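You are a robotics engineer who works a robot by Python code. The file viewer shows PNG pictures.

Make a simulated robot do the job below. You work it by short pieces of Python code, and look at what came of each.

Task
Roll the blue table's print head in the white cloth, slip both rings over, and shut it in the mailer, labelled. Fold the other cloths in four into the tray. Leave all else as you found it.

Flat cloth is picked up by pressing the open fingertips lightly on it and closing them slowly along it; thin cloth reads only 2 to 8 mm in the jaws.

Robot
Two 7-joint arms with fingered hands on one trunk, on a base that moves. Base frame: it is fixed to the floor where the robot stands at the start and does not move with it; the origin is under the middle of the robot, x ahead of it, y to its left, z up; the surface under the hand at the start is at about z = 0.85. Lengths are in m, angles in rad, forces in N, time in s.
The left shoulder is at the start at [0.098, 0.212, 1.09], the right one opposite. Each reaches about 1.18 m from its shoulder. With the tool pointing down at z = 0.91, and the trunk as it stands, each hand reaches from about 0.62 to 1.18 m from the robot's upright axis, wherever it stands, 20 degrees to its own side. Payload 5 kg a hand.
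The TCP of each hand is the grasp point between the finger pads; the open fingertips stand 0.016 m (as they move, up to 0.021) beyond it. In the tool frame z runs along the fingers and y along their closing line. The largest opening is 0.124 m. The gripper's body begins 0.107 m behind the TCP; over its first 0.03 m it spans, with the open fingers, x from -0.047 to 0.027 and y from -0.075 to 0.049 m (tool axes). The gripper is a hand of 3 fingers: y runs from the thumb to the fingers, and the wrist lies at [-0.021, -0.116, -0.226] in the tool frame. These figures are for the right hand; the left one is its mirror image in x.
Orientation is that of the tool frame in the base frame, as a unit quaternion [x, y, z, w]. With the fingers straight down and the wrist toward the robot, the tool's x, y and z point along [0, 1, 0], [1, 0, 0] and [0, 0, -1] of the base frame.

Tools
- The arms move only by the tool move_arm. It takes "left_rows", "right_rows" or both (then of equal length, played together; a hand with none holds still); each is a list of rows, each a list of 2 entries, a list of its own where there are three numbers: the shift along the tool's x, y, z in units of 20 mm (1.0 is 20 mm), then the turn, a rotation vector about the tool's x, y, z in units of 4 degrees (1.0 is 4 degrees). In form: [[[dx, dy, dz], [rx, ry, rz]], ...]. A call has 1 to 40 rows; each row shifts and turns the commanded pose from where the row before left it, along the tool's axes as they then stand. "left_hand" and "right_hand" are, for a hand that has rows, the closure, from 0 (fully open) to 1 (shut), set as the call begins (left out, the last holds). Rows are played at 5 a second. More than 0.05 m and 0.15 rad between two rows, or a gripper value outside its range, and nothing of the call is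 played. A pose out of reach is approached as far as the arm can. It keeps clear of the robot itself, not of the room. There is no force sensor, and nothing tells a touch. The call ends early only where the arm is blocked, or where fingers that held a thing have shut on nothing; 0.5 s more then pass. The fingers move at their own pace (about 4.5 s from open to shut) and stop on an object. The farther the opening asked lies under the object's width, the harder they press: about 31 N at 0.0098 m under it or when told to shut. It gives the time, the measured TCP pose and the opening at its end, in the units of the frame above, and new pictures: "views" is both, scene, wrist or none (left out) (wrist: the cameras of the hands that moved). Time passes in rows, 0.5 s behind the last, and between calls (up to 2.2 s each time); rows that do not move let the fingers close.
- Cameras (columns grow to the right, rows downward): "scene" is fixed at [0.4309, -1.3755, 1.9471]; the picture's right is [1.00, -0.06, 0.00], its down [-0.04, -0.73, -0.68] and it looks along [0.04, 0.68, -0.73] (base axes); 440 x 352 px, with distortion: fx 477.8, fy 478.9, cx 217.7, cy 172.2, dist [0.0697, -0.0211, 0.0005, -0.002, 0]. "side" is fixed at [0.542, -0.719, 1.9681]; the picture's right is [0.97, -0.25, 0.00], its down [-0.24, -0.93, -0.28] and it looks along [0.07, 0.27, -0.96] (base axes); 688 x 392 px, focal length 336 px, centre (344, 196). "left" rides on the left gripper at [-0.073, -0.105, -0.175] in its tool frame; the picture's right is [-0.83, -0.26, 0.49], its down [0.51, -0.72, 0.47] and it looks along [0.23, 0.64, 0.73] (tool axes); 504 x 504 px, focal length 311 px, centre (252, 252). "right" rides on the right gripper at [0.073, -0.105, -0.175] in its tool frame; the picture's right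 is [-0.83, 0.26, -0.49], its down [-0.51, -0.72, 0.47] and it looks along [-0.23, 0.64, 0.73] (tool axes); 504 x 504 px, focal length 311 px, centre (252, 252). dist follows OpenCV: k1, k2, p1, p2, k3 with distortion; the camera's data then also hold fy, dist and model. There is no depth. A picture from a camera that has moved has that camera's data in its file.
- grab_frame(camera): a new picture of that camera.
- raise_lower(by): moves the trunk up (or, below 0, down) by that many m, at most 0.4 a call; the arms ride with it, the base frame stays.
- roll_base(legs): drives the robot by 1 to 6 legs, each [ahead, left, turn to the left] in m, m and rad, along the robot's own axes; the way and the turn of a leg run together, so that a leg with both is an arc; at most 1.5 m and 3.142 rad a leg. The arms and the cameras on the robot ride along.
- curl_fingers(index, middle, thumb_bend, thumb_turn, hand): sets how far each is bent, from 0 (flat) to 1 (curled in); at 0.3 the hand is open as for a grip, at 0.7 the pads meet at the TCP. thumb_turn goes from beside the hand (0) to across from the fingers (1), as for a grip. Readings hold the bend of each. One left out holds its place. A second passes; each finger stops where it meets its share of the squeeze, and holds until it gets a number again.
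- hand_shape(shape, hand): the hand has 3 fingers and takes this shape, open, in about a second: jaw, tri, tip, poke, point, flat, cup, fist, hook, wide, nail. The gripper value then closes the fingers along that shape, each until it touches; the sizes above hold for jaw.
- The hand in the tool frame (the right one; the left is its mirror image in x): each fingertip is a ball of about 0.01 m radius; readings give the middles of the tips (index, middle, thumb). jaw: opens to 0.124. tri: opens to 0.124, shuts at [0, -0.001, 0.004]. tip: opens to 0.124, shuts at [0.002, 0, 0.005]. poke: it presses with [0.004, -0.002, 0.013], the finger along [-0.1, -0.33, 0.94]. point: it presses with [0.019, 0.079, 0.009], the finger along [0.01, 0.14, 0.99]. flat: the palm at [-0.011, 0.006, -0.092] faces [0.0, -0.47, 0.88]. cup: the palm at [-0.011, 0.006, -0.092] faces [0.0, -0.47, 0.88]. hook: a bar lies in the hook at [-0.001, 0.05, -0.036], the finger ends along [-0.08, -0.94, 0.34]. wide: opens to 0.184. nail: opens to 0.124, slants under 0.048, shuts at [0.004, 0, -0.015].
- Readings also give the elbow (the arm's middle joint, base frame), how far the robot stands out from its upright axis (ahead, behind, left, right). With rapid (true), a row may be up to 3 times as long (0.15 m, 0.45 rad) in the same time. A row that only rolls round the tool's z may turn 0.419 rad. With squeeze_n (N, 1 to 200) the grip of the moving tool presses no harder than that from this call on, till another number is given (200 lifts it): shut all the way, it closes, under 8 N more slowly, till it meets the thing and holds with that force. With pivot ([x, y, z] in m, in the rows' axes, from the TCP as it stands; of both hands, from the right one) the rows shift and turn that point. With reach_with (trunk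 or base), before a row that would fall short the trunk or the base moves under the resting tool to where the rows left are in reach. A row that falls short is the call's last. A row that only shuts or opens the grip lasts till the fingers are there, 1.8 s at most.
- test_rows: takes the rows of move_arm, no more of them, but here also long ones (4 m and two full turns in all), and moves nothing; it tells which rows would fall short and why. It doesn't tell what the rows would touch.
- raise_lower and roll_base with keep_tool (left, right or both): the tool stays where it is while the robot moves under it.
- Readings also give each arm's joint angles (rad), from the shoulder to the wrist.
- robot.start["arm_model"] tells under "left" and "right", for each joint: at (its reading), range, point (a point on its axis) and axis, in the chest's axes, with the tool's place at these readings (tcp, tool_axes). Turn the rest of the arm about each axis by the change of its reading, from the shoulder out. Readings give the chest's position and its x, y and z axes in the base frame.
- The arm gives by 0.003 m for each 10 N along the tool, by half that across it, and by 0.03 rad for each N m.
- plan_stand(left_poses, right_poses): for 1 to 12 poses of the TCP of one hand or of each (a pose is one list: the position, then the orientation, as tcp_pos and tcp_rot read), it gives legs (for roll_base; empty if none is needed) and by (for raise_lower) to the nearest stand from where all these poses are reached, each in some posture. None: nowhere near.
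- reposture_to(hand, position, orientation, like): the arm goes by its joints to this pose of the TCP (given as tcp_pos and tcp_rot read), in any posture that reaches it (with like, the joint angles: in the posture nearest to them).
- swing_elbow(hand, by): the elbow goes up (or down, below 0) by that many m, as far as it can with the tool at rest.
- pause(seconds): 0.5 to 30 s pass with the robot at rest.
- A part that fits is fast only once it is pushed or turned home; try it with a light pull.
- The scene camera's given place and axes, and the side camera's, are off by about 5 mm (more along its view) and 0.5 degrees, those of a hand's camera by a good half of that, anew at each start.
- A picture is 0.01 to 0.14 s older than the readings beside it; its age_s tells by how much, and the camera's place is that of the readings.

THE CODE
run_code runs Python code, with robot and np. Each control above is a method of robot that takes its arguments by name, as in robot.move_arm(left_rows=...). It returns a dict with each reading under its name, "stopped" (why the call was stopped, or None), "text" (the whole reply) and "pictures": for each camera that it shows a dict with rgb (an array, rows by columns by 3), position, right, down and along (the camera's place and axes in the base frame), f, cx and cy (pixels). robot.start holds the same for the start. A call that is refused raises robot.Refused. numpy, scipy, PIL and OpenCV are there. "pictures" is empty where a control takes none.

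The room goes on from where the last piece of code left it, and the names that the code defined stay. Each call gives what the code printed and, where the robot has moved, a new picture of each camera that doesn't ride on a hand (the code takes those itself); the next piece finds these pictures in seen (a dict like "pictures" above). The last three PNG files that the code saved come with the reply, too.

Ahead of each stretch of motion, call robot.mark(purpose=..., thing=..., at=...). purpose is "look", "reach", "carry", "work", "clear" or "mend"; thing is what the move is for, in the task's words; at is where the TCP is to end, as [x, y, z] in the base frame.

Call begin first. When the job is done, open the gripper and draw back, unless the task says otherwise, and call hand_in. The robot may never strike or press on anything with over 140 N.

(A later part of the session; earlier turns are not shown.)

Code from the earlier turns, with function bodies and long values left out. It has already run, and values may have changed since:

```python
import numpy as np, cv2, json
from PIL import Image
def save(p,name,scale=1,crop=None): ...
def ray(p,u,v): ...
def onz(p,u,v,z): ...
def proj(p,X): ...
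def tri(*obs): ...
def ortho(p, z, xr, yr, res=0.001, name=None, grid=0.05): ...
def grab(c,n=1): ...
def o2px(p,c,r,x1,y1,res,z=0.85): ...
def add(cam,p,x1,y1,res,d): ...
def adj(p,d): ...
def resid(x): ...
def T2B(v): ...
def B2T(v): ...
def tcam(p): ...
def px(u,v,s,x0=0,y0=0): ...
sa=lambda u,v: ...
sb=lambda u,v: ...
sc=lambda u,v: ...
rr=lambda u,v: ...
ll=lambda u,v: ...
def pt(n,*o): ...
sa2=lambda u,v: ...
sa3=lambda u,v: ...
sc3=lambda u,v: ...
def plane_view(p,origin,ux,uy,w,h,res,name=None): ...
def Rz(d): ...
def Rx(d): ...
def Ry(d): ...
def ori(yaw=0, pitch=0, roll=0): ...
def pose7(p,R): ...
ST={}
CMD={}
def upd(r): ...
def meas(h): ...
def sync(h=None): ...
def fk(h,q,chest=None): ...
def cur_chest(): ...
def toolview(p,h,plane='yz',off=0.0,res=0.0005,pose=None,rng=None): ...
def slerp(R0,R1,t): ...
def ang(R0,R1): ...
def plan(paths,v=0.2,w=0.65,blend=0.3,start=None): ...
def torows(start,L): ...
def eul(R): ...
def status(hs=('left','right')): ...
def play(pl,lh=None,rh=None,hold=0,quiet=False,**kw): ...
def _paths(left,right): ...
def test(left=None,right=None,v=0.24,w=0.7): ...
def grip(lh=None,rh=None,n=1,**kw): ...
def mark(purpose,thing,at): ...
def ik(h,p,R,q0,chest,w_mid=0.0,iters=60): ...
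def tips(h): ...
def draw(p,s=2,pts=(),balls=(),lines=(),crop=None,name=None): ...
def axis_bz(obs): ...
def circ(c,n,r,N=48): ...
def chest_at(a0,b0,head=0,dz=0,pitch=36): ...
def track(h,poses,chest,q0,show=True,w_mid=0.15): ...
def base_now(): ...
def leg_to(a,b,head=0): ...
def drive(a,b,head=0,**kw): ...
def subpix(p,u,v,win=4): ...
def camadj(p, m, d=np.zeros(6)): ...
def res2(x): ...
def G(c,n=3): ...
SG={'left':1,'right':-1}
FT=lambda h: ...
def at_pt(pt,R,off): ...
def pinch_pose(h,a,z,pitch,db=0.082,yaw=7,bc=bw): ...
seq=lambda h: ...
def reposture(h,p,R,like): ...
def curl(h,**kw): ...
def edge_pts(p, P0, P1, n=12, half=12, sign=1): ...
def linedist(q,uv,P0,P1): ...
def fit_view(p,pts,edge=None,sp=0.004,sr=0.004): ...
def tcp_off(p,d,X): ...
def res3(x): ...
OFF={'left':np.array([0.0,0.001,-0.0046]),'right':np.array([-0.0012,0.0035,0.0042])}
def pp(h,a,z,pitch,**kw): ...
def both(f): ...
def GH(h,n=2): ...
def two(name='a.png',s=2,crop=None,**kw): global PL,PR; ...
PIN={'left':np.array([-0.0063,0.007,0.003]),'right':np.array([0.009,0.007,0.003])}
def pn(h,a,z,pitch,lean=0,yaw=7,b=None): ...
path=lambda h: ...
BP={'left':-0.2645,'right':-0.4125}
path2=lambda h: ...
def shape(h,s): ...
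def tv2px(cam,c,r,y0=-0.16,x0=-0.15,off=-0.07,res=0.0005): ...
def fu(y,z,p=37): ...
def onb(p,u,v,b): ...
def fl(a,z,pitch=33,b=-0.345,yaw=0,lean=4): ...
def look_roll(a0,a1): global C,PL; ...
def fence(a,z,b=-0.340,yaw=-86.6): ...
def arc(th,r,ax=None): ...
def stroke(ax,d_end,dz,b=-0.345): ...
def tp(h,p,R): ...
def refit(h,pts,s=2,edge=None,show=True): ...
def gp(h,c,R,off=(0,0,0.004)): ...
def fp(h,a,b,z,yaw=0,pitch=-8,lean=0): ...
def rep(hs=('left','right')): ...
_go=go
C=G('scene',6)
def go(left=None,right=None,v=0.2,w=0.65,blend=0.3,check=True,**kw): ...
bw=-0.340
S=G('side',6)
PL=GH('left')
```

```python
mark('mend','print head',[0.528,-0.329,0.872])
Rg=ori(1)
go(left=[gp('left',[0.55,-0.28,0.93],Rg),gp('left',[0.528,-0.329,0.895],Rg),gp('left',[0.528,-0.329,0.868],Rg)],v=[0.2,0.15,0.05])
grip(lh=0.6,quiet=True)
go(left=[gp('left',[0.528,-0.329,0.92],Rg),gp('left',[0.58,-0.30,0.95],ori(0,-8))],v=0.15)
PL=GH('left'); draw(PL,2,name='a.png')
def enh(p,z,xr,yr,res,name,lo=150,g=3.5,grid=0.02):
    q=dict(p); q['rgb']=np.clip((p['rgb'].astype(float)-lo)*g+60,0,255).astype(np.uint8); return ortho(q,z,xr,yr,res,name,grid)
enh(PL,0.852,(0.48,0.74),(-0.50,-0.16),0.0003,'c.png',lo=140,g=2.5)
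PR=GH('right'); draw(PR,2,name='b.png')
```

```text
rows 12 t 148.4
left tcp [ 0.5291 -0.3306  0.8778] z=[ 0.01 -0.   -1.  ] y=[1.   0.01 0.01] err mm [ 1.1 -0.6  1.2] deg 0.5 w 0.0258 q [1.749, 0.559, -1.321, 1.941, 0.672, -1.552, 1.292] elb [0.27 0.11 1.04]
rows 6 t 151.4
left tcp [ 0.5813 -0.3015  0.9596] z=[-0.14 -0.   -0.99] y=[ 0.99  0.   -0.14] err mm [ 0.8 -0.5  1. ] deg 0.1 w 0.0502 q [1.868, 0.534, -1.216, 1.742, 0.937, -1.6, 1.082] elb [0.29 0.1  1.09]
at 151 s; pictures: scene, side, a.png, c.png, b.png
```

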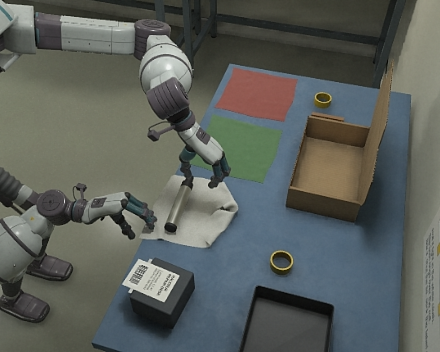

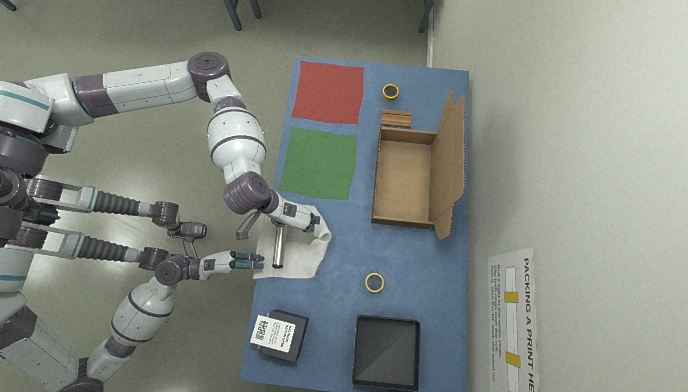

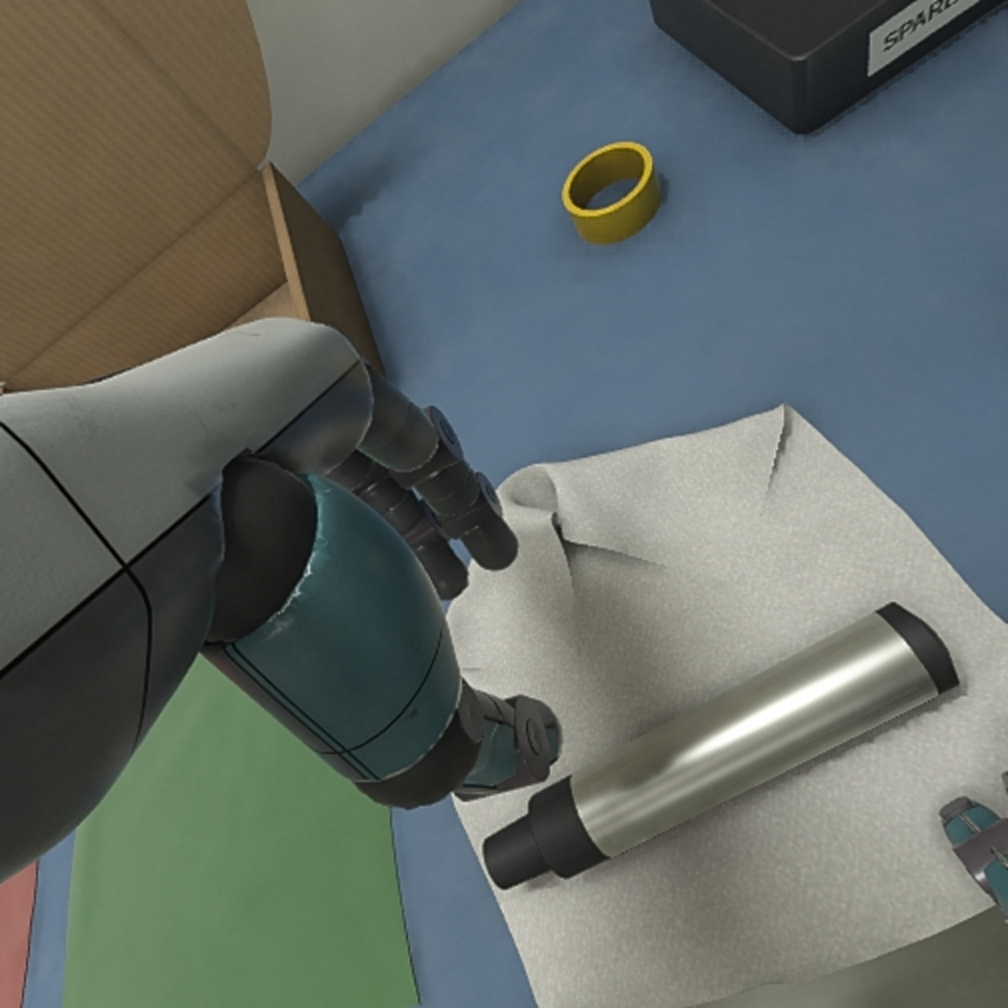

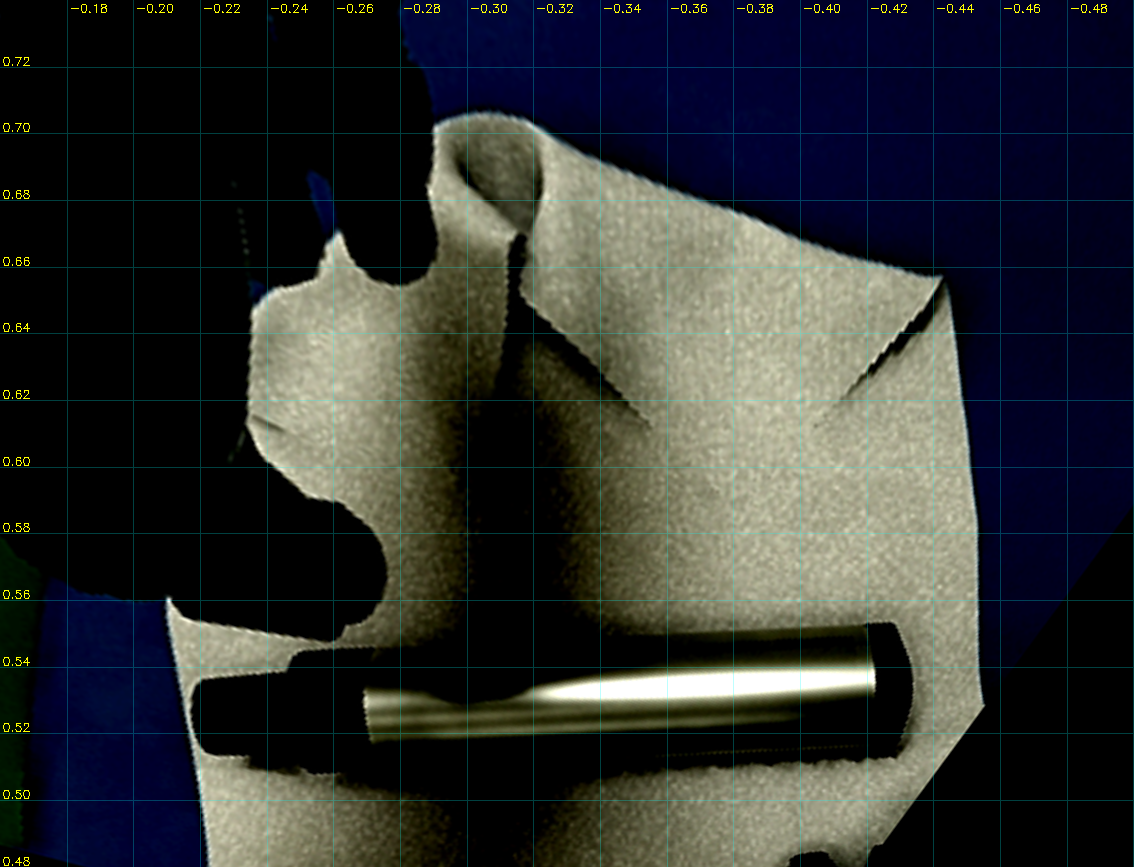

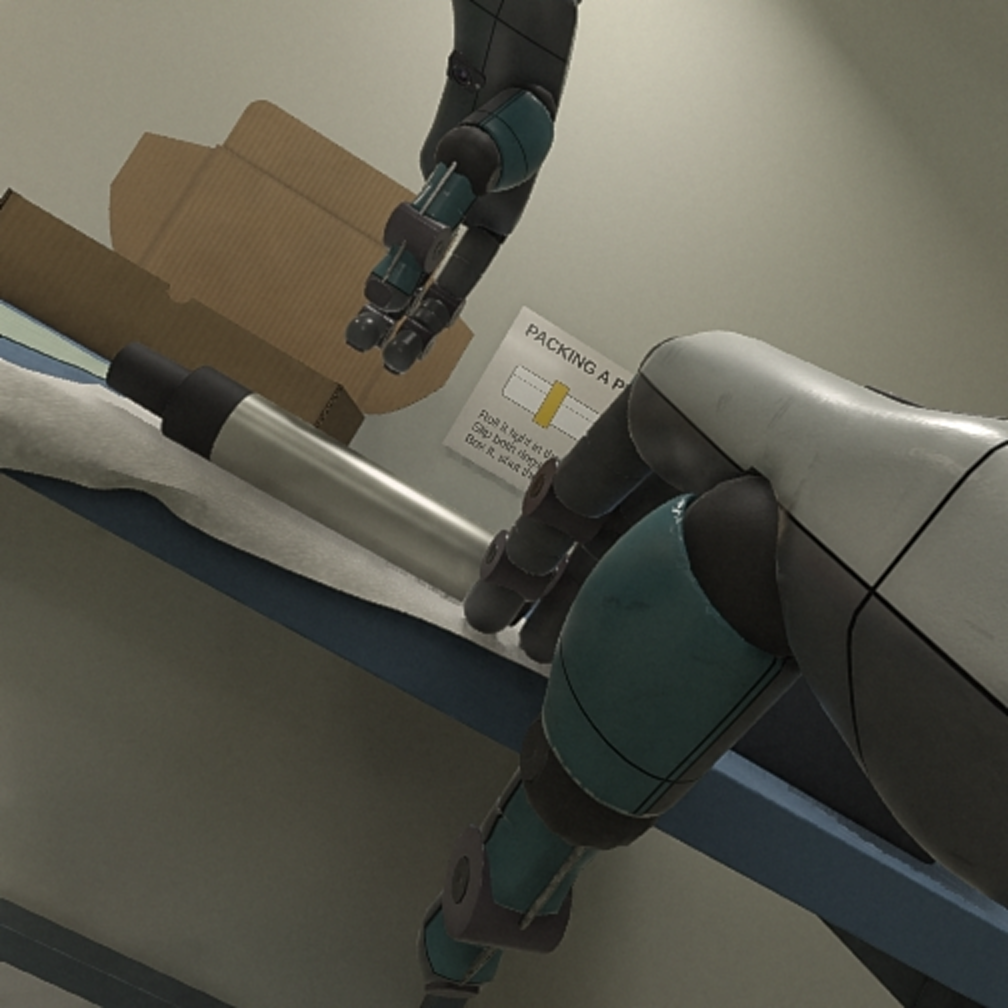

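```python
mark('mend','white cloth',fp('left',0.71,-0.42,0.86)[0])
lf=lambda a,b,z,yaw=-15,pitch=-15:fp('left',a,b,z,yaw,pitch)
go(left=[lf(0.603,-0.383,0.89),lf(0.603,-0.383,0.859)],v=[0.08,0.03],lh=1.0)
rep()
go(left=[lf(0.695,-0.413,0.859),lf(0.725,-0.424,0.872),lf(0.735,-0.42,0.92,-10,-10)],v=[0.08,0.1,0.15])
PL=GH('left'); draw(PL,2,name='a.png')
S=G('side',6); ortho(S,0.852,(0.42,0.80),(-0.56,-0.12),0.0005,'b.png',grid=0.02)
C=G('scene',6); save(C,'c.png',8,(130,140,280,280))
```

```text
rows 14 t 154.5
left tcp [ 0.5941 -0.3858  0.8724] z=[-0.25  0.07 -0.97] y=[ 0.93 -0.25 -0.26] err mm [ 0.7 -0.2  1.3] deg 0.2 w 0.0 q [1.819, 0.365, -1.285, 1.515, 1.0, -1.461, 0.817] elb [0.31 0.02 1.06]
left [0.71, 0.71, 0.69, 1.0] [[0.5965, -0.3951, 0.8604], [0.6008, -0.3711, 0.8617], [0.5847, -0.382, 0.868]]
right [0.68, 0.69, 0.17, 1.0] [[0.4718, -0.4093, 0.8584], [0.475, -0.4335, 0.8588], [0.4068, -0.4344, 0.7881]]
rows 11 t 157.2
left tcp [ 0.7256 -0.4231  0.9336] z=[-0.17  0.03 -0.98] y=[ 0.97 -0.18 -0.17] err mm [0.6 0.2 2.3] deg 0.3 w 0.0 q [1.939, 0.152, -1.257, 1.061, 0.984, -1.361, 0.686] elb [ 0.34 -0.08  1.11]
at 157 s; pictures: scene, side, a.png, b.png, c.png
```

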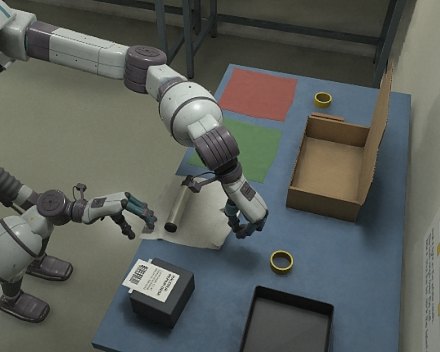

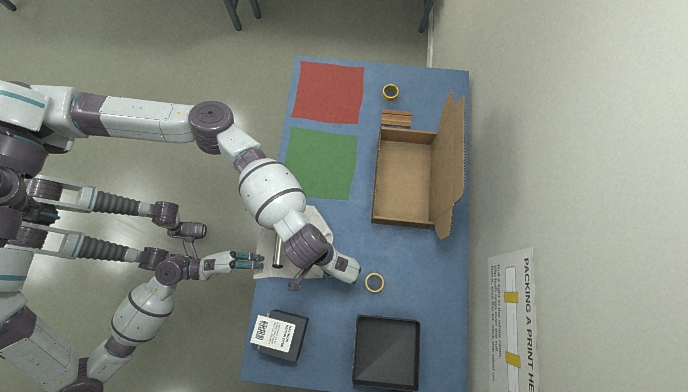

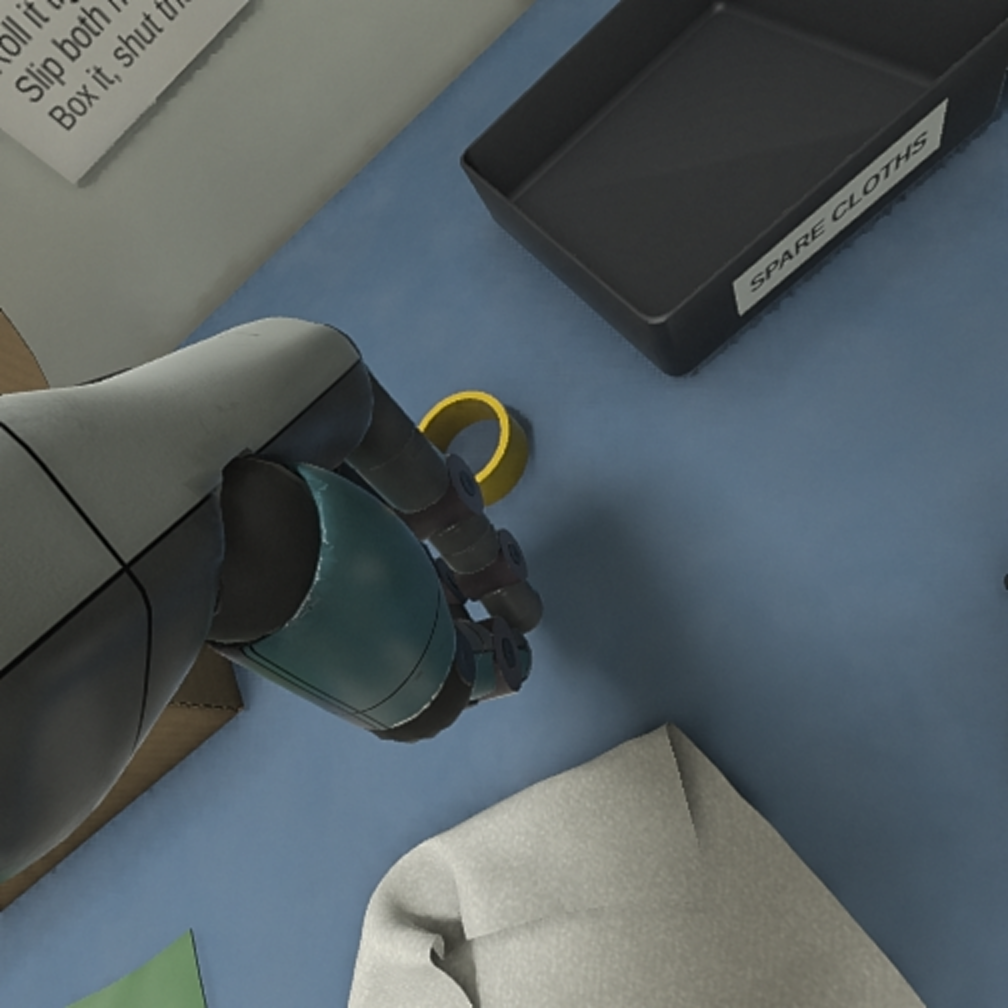

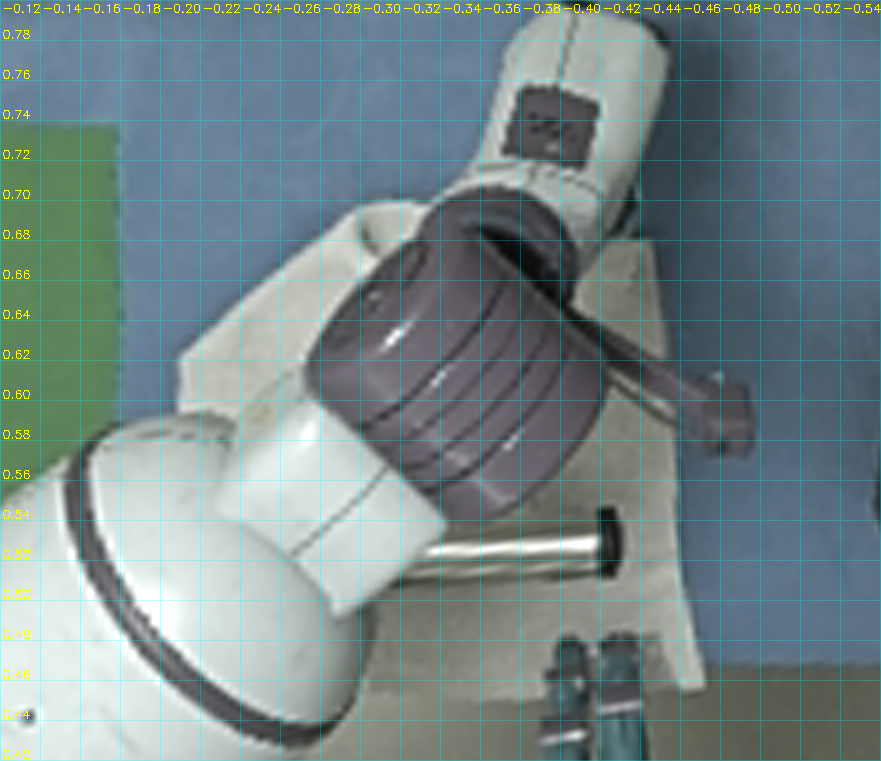

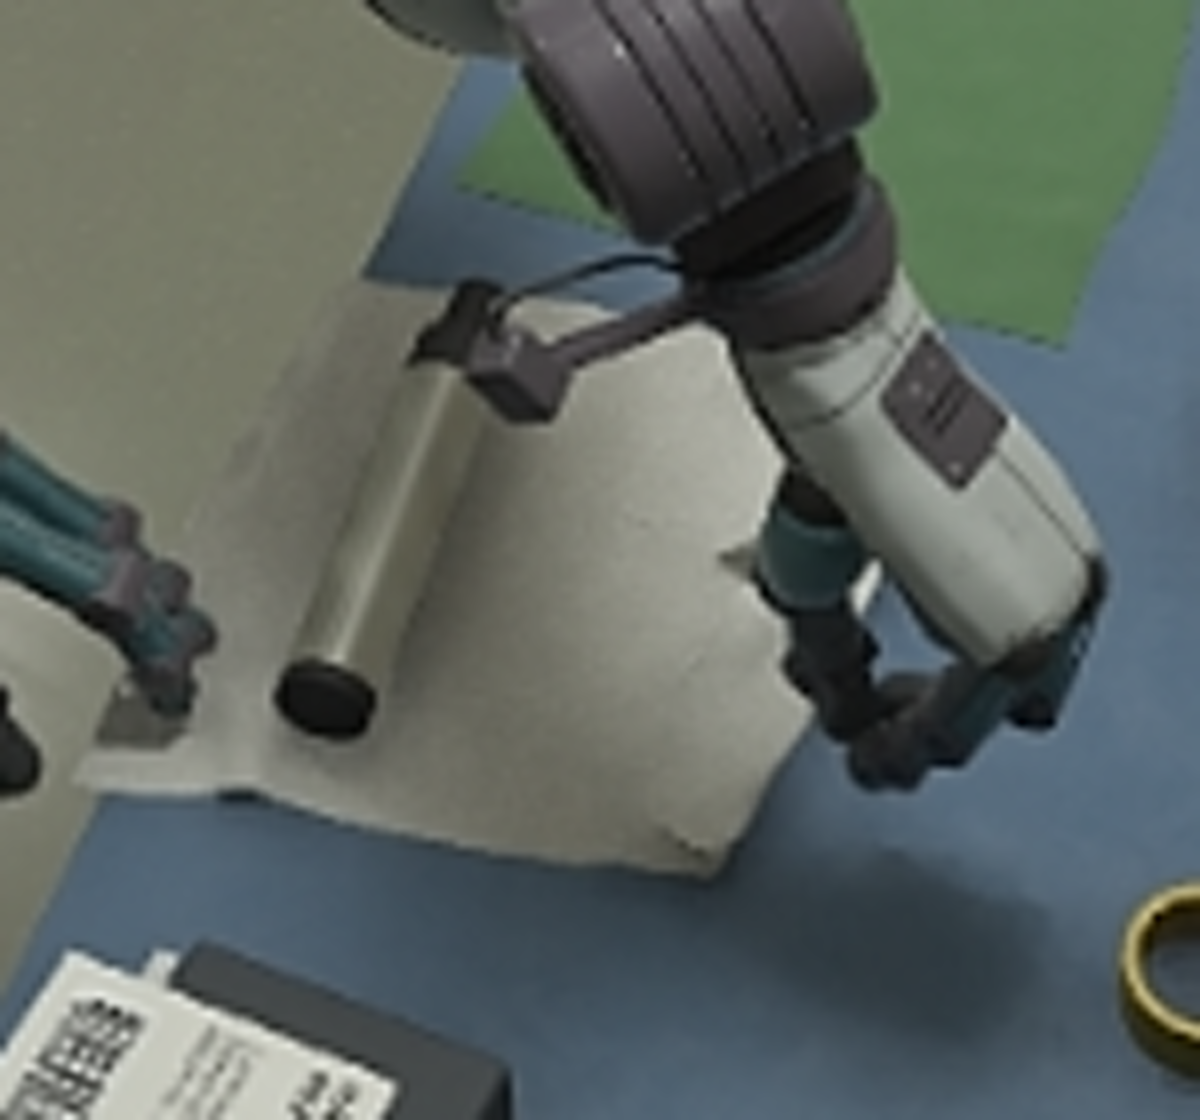

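```python
a=enh(PL,0.852,(0.58,0.76),(-0.50,-0.24),0.0003,None,lo=130,g=2.5)
b=enh(C,0.852,(0.58,0.76),(-0.50,-0.24),0.0003,None,lo=110,g=2.5)
Image.fromarray(np.vstack([a,b])).save('a.png')
```

```text
at 157 s; pictures: a.png
```

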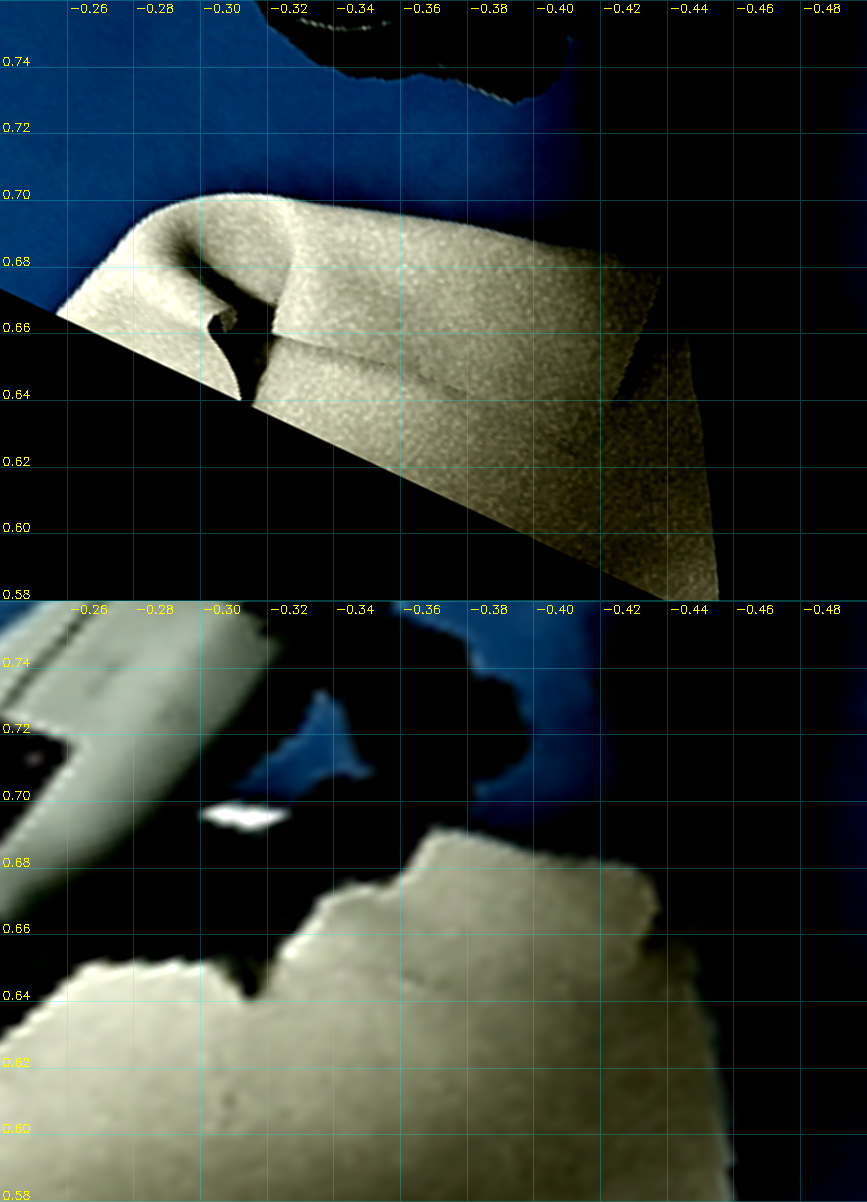

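```python
import inspect, time
names=['save','G','GH','two','look_roll','ortho','enh','draw','go','grip','curl','shape','tp','gp','fp','lf','pp','pn','fl','fence','arc','stroke','both','status','sync','tips','meas','mark','drive','reposture','refit','plane_view','toolview','px','onz','proj','tri','test','ori','at_pt']
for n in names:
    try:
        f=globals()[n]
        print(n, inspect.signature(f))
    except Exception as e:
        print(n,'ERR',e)
status()
```

```text
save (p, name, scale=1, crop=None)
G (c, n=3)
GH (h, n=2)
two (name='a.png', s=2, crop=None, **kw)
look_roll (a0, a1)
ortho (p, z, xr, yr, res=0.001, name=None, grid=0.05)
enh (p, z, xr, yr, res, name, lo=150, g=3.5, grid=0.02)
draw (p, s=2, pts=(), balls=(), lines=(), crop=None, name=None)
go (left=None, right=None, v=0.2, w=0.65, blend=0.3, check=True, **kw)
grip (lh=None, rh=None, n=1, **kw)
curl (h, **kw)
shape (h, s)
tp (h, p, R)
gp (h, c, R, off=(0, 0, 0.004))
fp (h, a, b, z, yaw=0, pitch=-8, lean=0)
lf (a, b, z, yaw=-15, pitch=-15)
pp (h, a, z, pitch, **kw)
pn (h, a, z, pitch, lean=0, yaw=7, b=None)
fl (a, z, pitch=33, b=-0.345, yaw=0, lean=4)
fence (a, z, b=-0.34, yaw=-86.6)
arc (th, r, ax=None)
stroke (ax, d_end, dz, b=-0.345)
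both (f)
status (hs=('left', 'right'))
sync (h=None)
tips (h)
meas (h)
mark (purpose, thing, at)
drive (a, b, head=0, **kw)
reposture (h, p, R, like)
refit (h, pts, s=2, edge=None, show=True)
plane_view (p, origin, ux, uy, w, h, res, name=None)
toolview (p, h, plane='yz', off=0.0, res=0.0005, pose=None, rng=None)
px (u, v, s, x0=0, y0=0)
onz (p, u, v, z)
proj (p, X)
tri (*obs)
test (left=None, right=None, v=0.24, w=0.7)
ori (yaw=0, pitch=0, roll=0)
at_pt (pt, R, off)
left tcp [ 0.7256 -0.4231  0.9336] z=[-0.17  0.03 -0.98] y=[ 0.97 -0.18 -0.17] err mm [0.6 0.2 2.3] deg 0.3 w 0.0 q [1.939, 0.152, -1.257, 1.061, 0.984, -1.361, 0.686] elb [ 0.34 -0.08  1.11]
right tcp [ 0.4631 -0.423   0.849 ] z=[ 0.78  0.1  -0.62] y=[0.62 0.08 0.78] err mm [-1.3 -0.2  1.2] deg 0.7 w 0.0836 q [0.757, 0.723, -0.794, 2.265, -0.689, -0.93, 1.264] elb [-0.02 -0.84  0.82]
at 157 s; pictures: none, as the robot has not moved
```

```python
ps=G('side'); pc=G('scene'); pl=GH('left'); pr=GH('right')
enh(ps,0.850,(0.40,0.82),(-0.56,-0.12),0.0005,'a.png')
save(pl,'b.png',2)
save(pc,'c.png',3)
print(SG,FT,PIN,BP,bw)
import dis
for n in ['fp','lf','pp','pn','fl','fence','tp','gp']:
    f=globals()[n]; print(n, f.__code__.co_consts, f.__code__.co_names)
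```

```text
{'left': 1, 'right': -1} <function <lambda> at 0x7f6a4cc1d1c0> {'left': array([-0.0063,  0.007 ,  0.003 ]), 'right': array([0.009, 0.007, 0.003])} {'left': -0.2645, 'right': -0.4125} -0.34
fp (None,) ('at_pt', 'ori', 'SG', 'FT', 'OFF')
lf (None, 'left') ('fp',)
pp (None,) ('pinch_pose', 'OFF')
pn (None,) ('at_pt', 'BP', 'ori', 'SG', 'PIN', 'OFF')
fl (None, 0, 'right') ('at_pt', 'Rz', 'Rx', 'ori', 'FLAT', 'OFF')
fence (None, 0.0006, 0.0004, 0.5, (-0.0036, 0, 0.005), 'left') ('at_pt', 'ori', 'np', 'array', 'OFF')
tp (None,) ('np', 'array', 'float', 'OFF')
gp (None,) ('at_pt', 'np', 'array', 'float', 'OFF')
at 157 s; pictures: a.png, b.png, c.png
```

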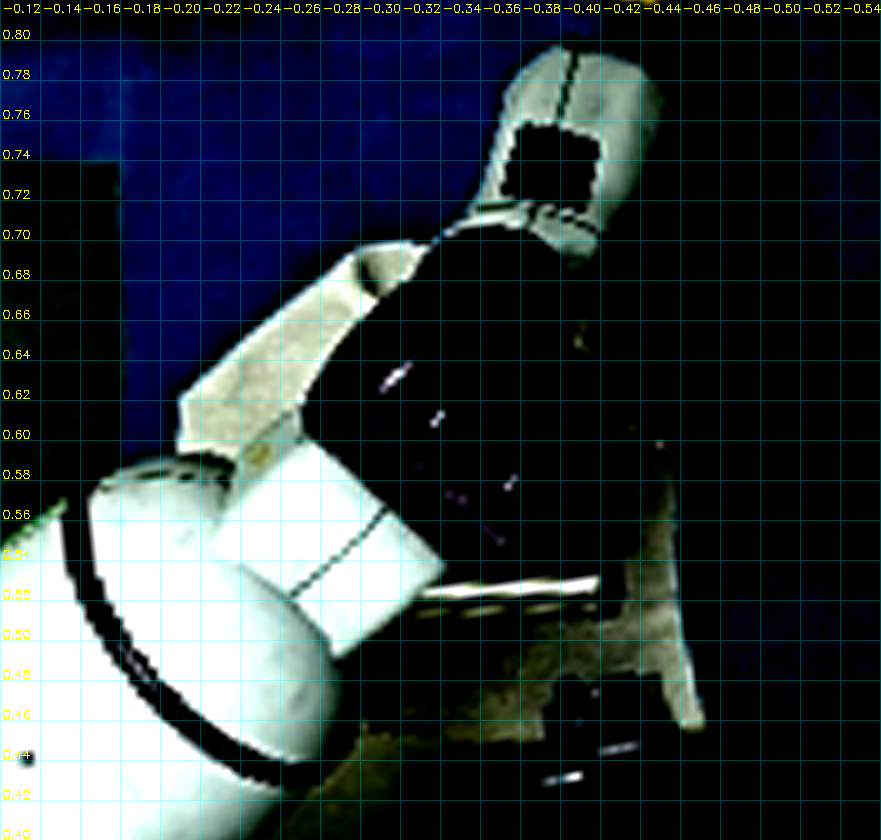

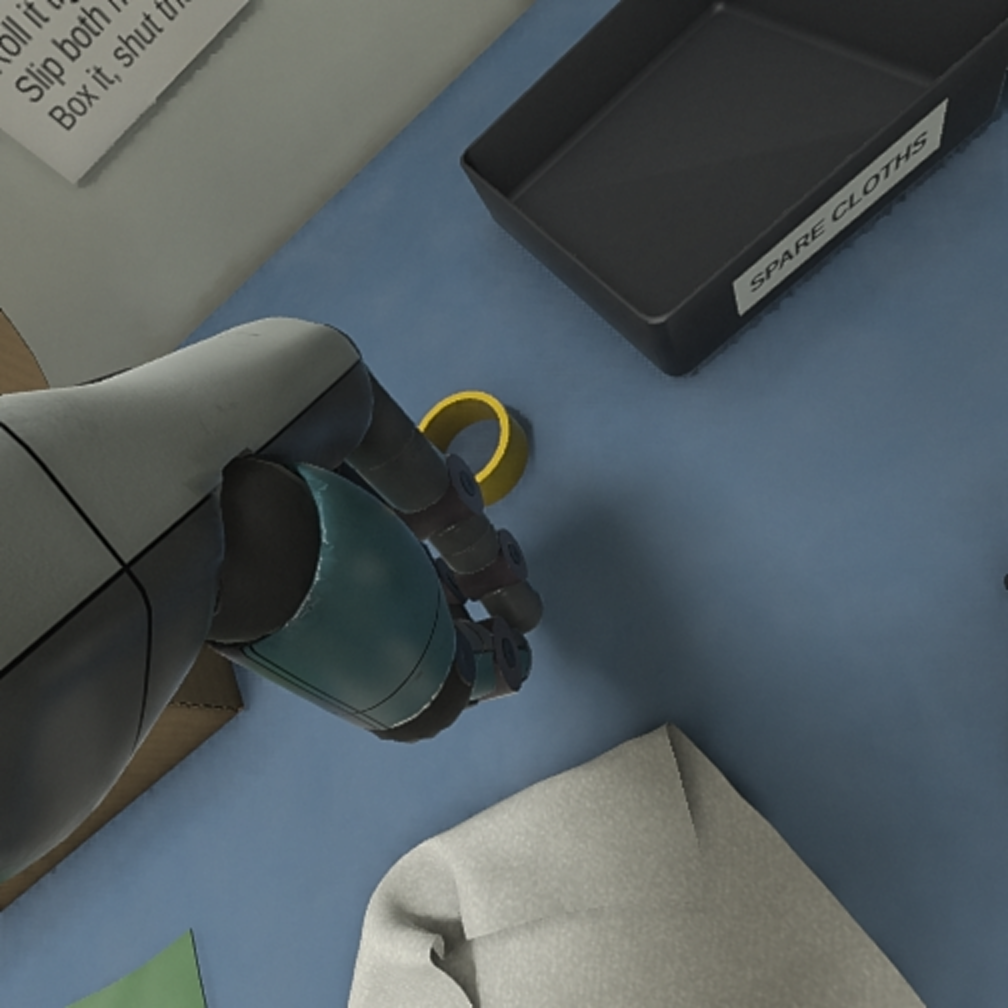

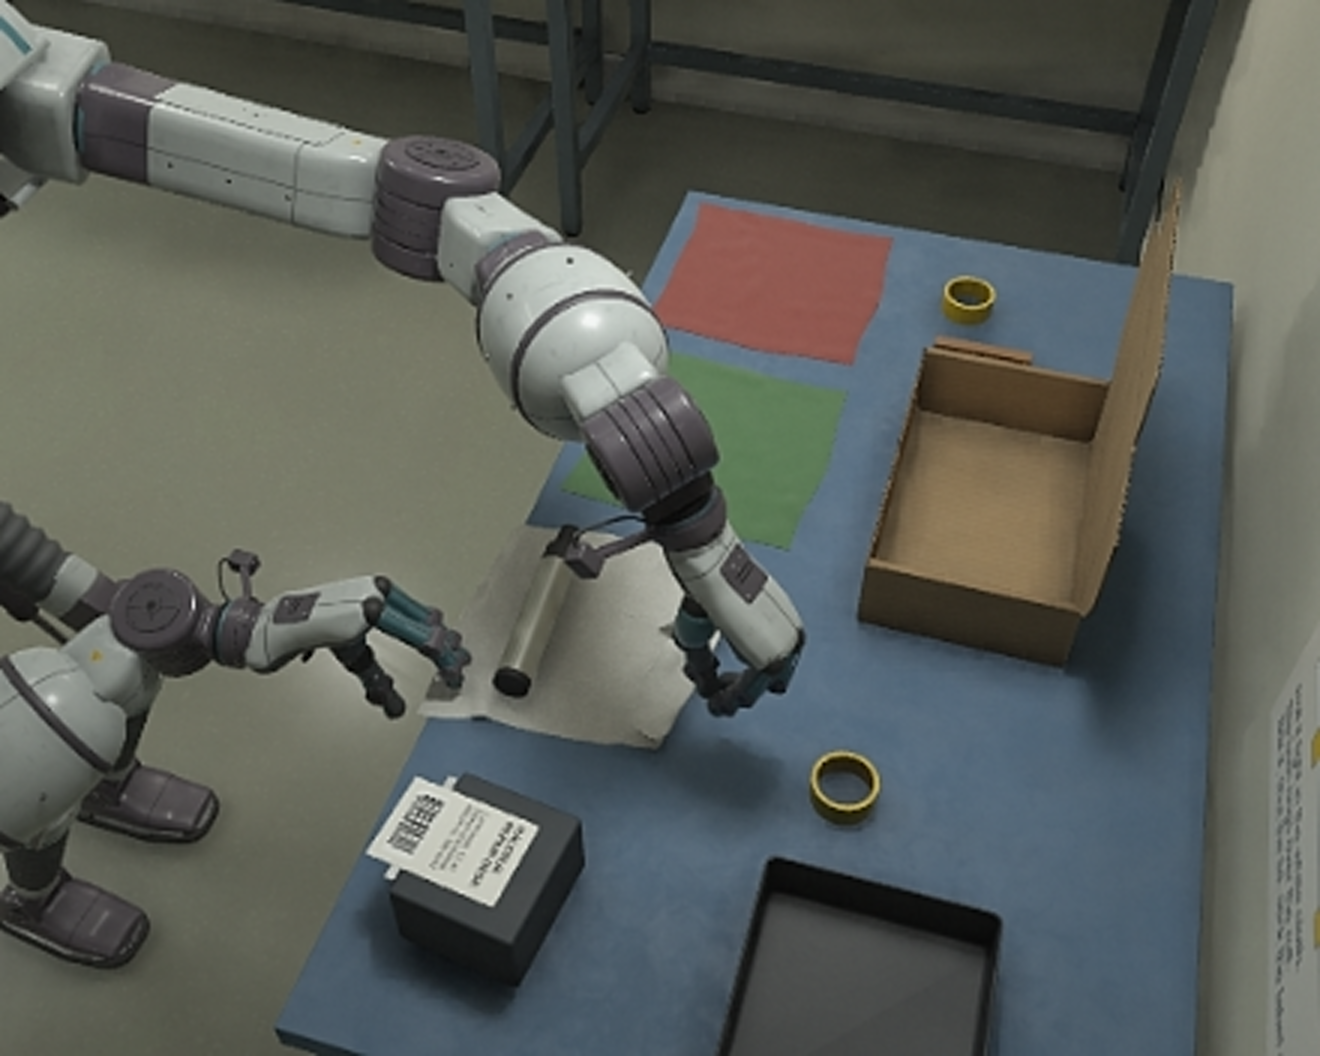

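```python
enh(pl,0.852,(0.56,0.78),(-0.50,-0.24),0.0003,'a.png',lo=90,g=2.2)
enh(pr,0.852,(0.44,0.78),(-0.50,-0.16),0.0004,'b.png',lo=90,g=2.2)
save(pr,'c.png',2)
print(tips('left'), tips('right'))
print(FT('left') if True else None)
p,R=lf(0.65,-0.4,0.856); print(p,R)
```

```text
[[ 0.72899653 -0.43390914  0.92782136]
 [ 0.73073904 -0.40830786  0.92826605]
 [ 0.71763556 -0.42035122  0.9330301 ]] [[ 0.47295166 -0.41286894  0.85414742]
 [ 0.47605853 -0.43707183  0.85447518]
 [ 0.40790234 -0.43791885  0.78376057]]
[0.004  0.0105 0.005 ]
[ 0.64041809 -0.40257364  0.86814723] [[ 0.25881905  0.9330127  -0.25      ]
 [ 0.96592583 -0.25        0.0669873 ]
 [ 0.         -0.25881905 -0.96592583]]
at 157 s; pictures: a.png, b.png, c.png
```

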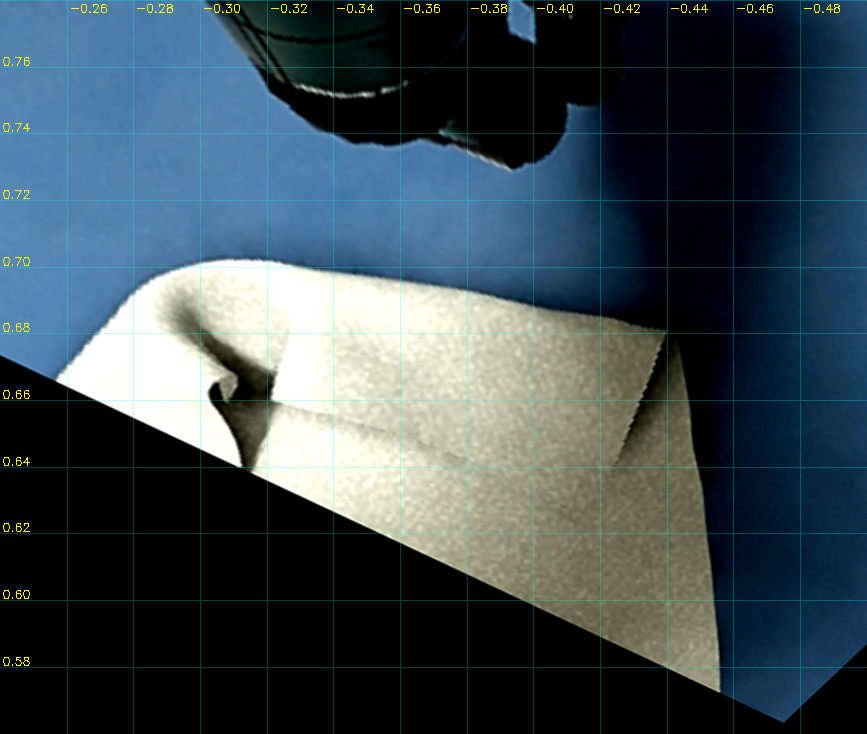

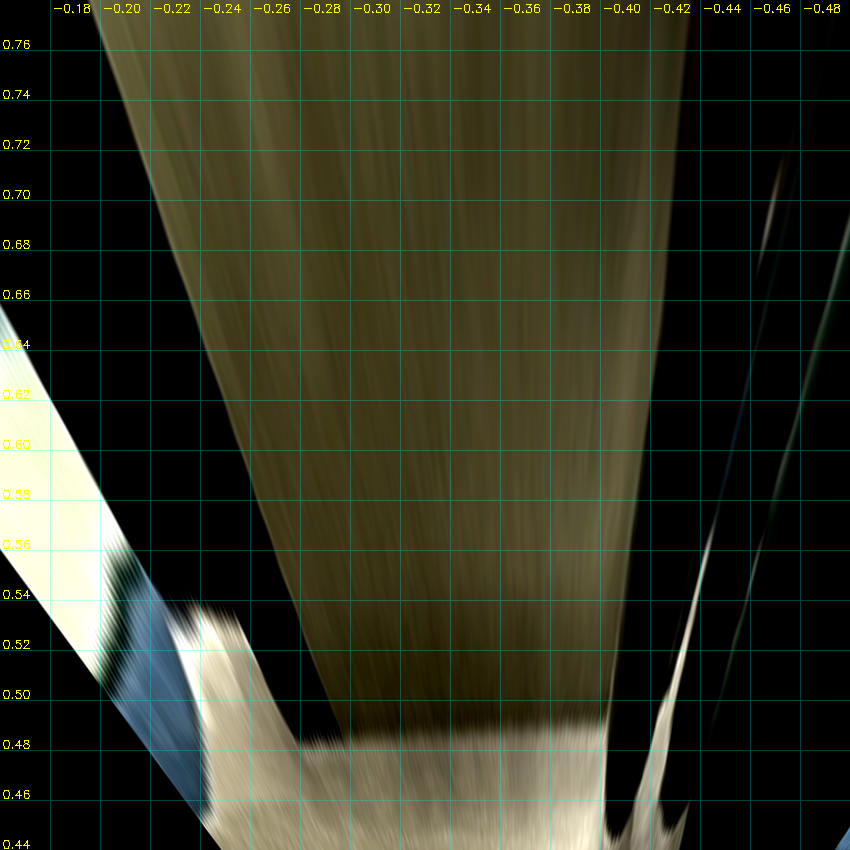

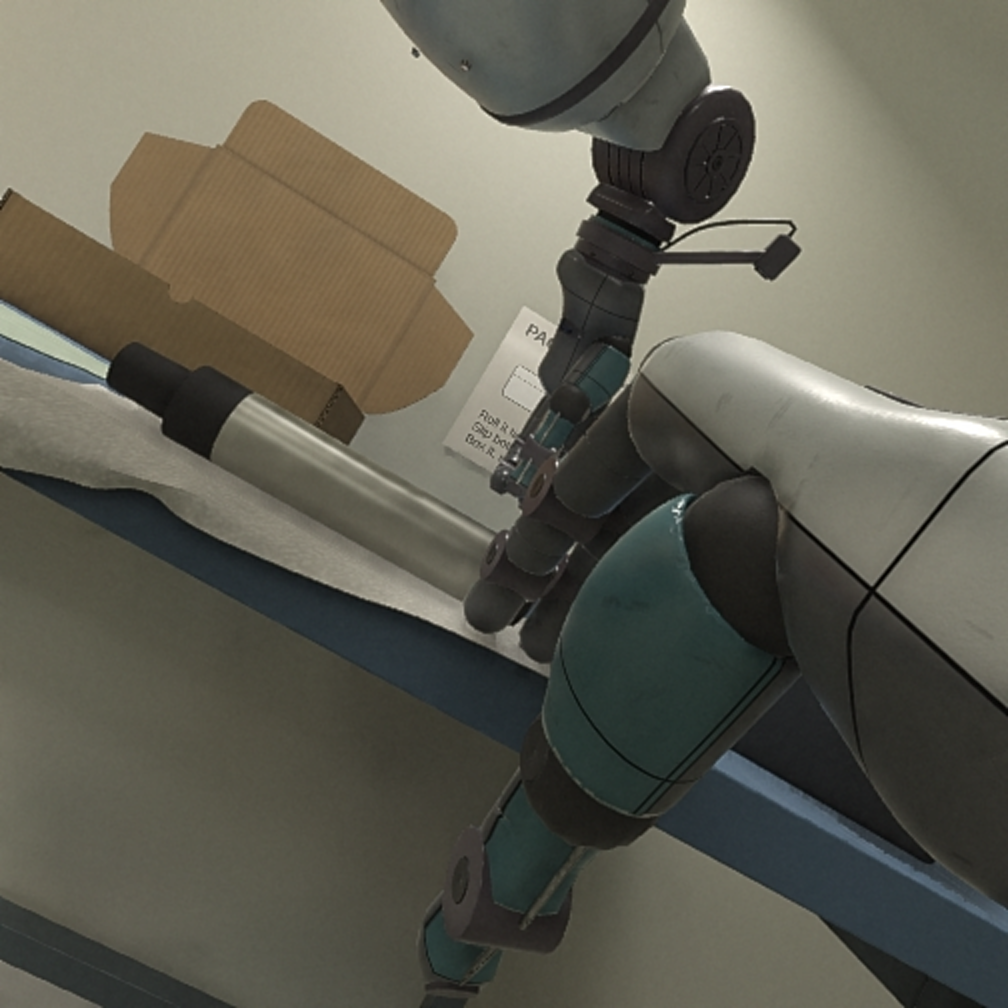

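```python
mark('mend','white cloth, folded far right corner',lf(0.745,-0.418,0.857)[0])
go(left=[lf(0.66,-0.40,0.895,-11,-15),lf(0.644,-0.395,0.872,-11,-15)],v=0.15)
go(left=[lf(0.645,-0.395,0.8555,-11,-15)],v=0.05)
print(tips('left')+OFF['left'])
go(left=[lf(0.70,-0.408,0.8555,-11,-15),lf(0.738,-0.417,0.8565,-11,-15),lf(0.755,-0.42,0.868,-11,-15),lf(0.74,-0.39,0.91,0,-15),lf(0.64,-0.31,0.915,20,-15)],v=0.09)
ps=G('side'); pc=G('scene'); pl=GH('left')
enh(ps,0.850,(0.40,0.82),(-0.56,-0.12),0.0005,'a.png')
save(pl,'b.png',2)
save(pc,'c.png',5,crop=(120,140,300,280))
```

```text
rows 6 t 158.9
left tcp [ 0.6352 -0.3986  0.8848] z=[-0.25  0.05 -0.97] y=[ 0.95 -0.18 -0.25] err mm [ 0.6 -0.4  0.7] deg 0.5 w 0.0 q [1.848, 0.293, -1.276, 1.37, 0.993, -1.457, 0.82] elb [ 0.32 -0.01  1.07]
rows 4 t 160.3
left tcp [ 0.6359 -0.3981  0.8698] z=[-0.25  0.05 -0.97] y=[ 0.95 -0.18 -0.25] err mm [0.4 0.1 2.2] deg 0.5 w 0.0 q [1.831, 0.291, -1.279, 1.361, 0.979, -1.442, 0.817] elb [ 0.32 -0.01  1.07]
[[ 0.63718967 -0.40437085  0.86009703]
 [ 0.63957528 -0.3827283   0.86123248]
 [ 0.62946214 -0.39441811  0.86378058]]
rows 18 t 164.7
left tcp [ 0.6333 -0.318   0.9286] z=[-0.24 -0.09 -0.97] y=[ 0.91  0.33 -0.25] err mm [ 0.2 -0.2  1.5] deg 0.6 w 0.0 q [1.874, 0.393, -1.236, 1.47, 0.942, -1.686, 1.302] elb [0.32 0.03 1.09]
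at 165 s; pictures: scene, side, a.png, b.png, c.png
```

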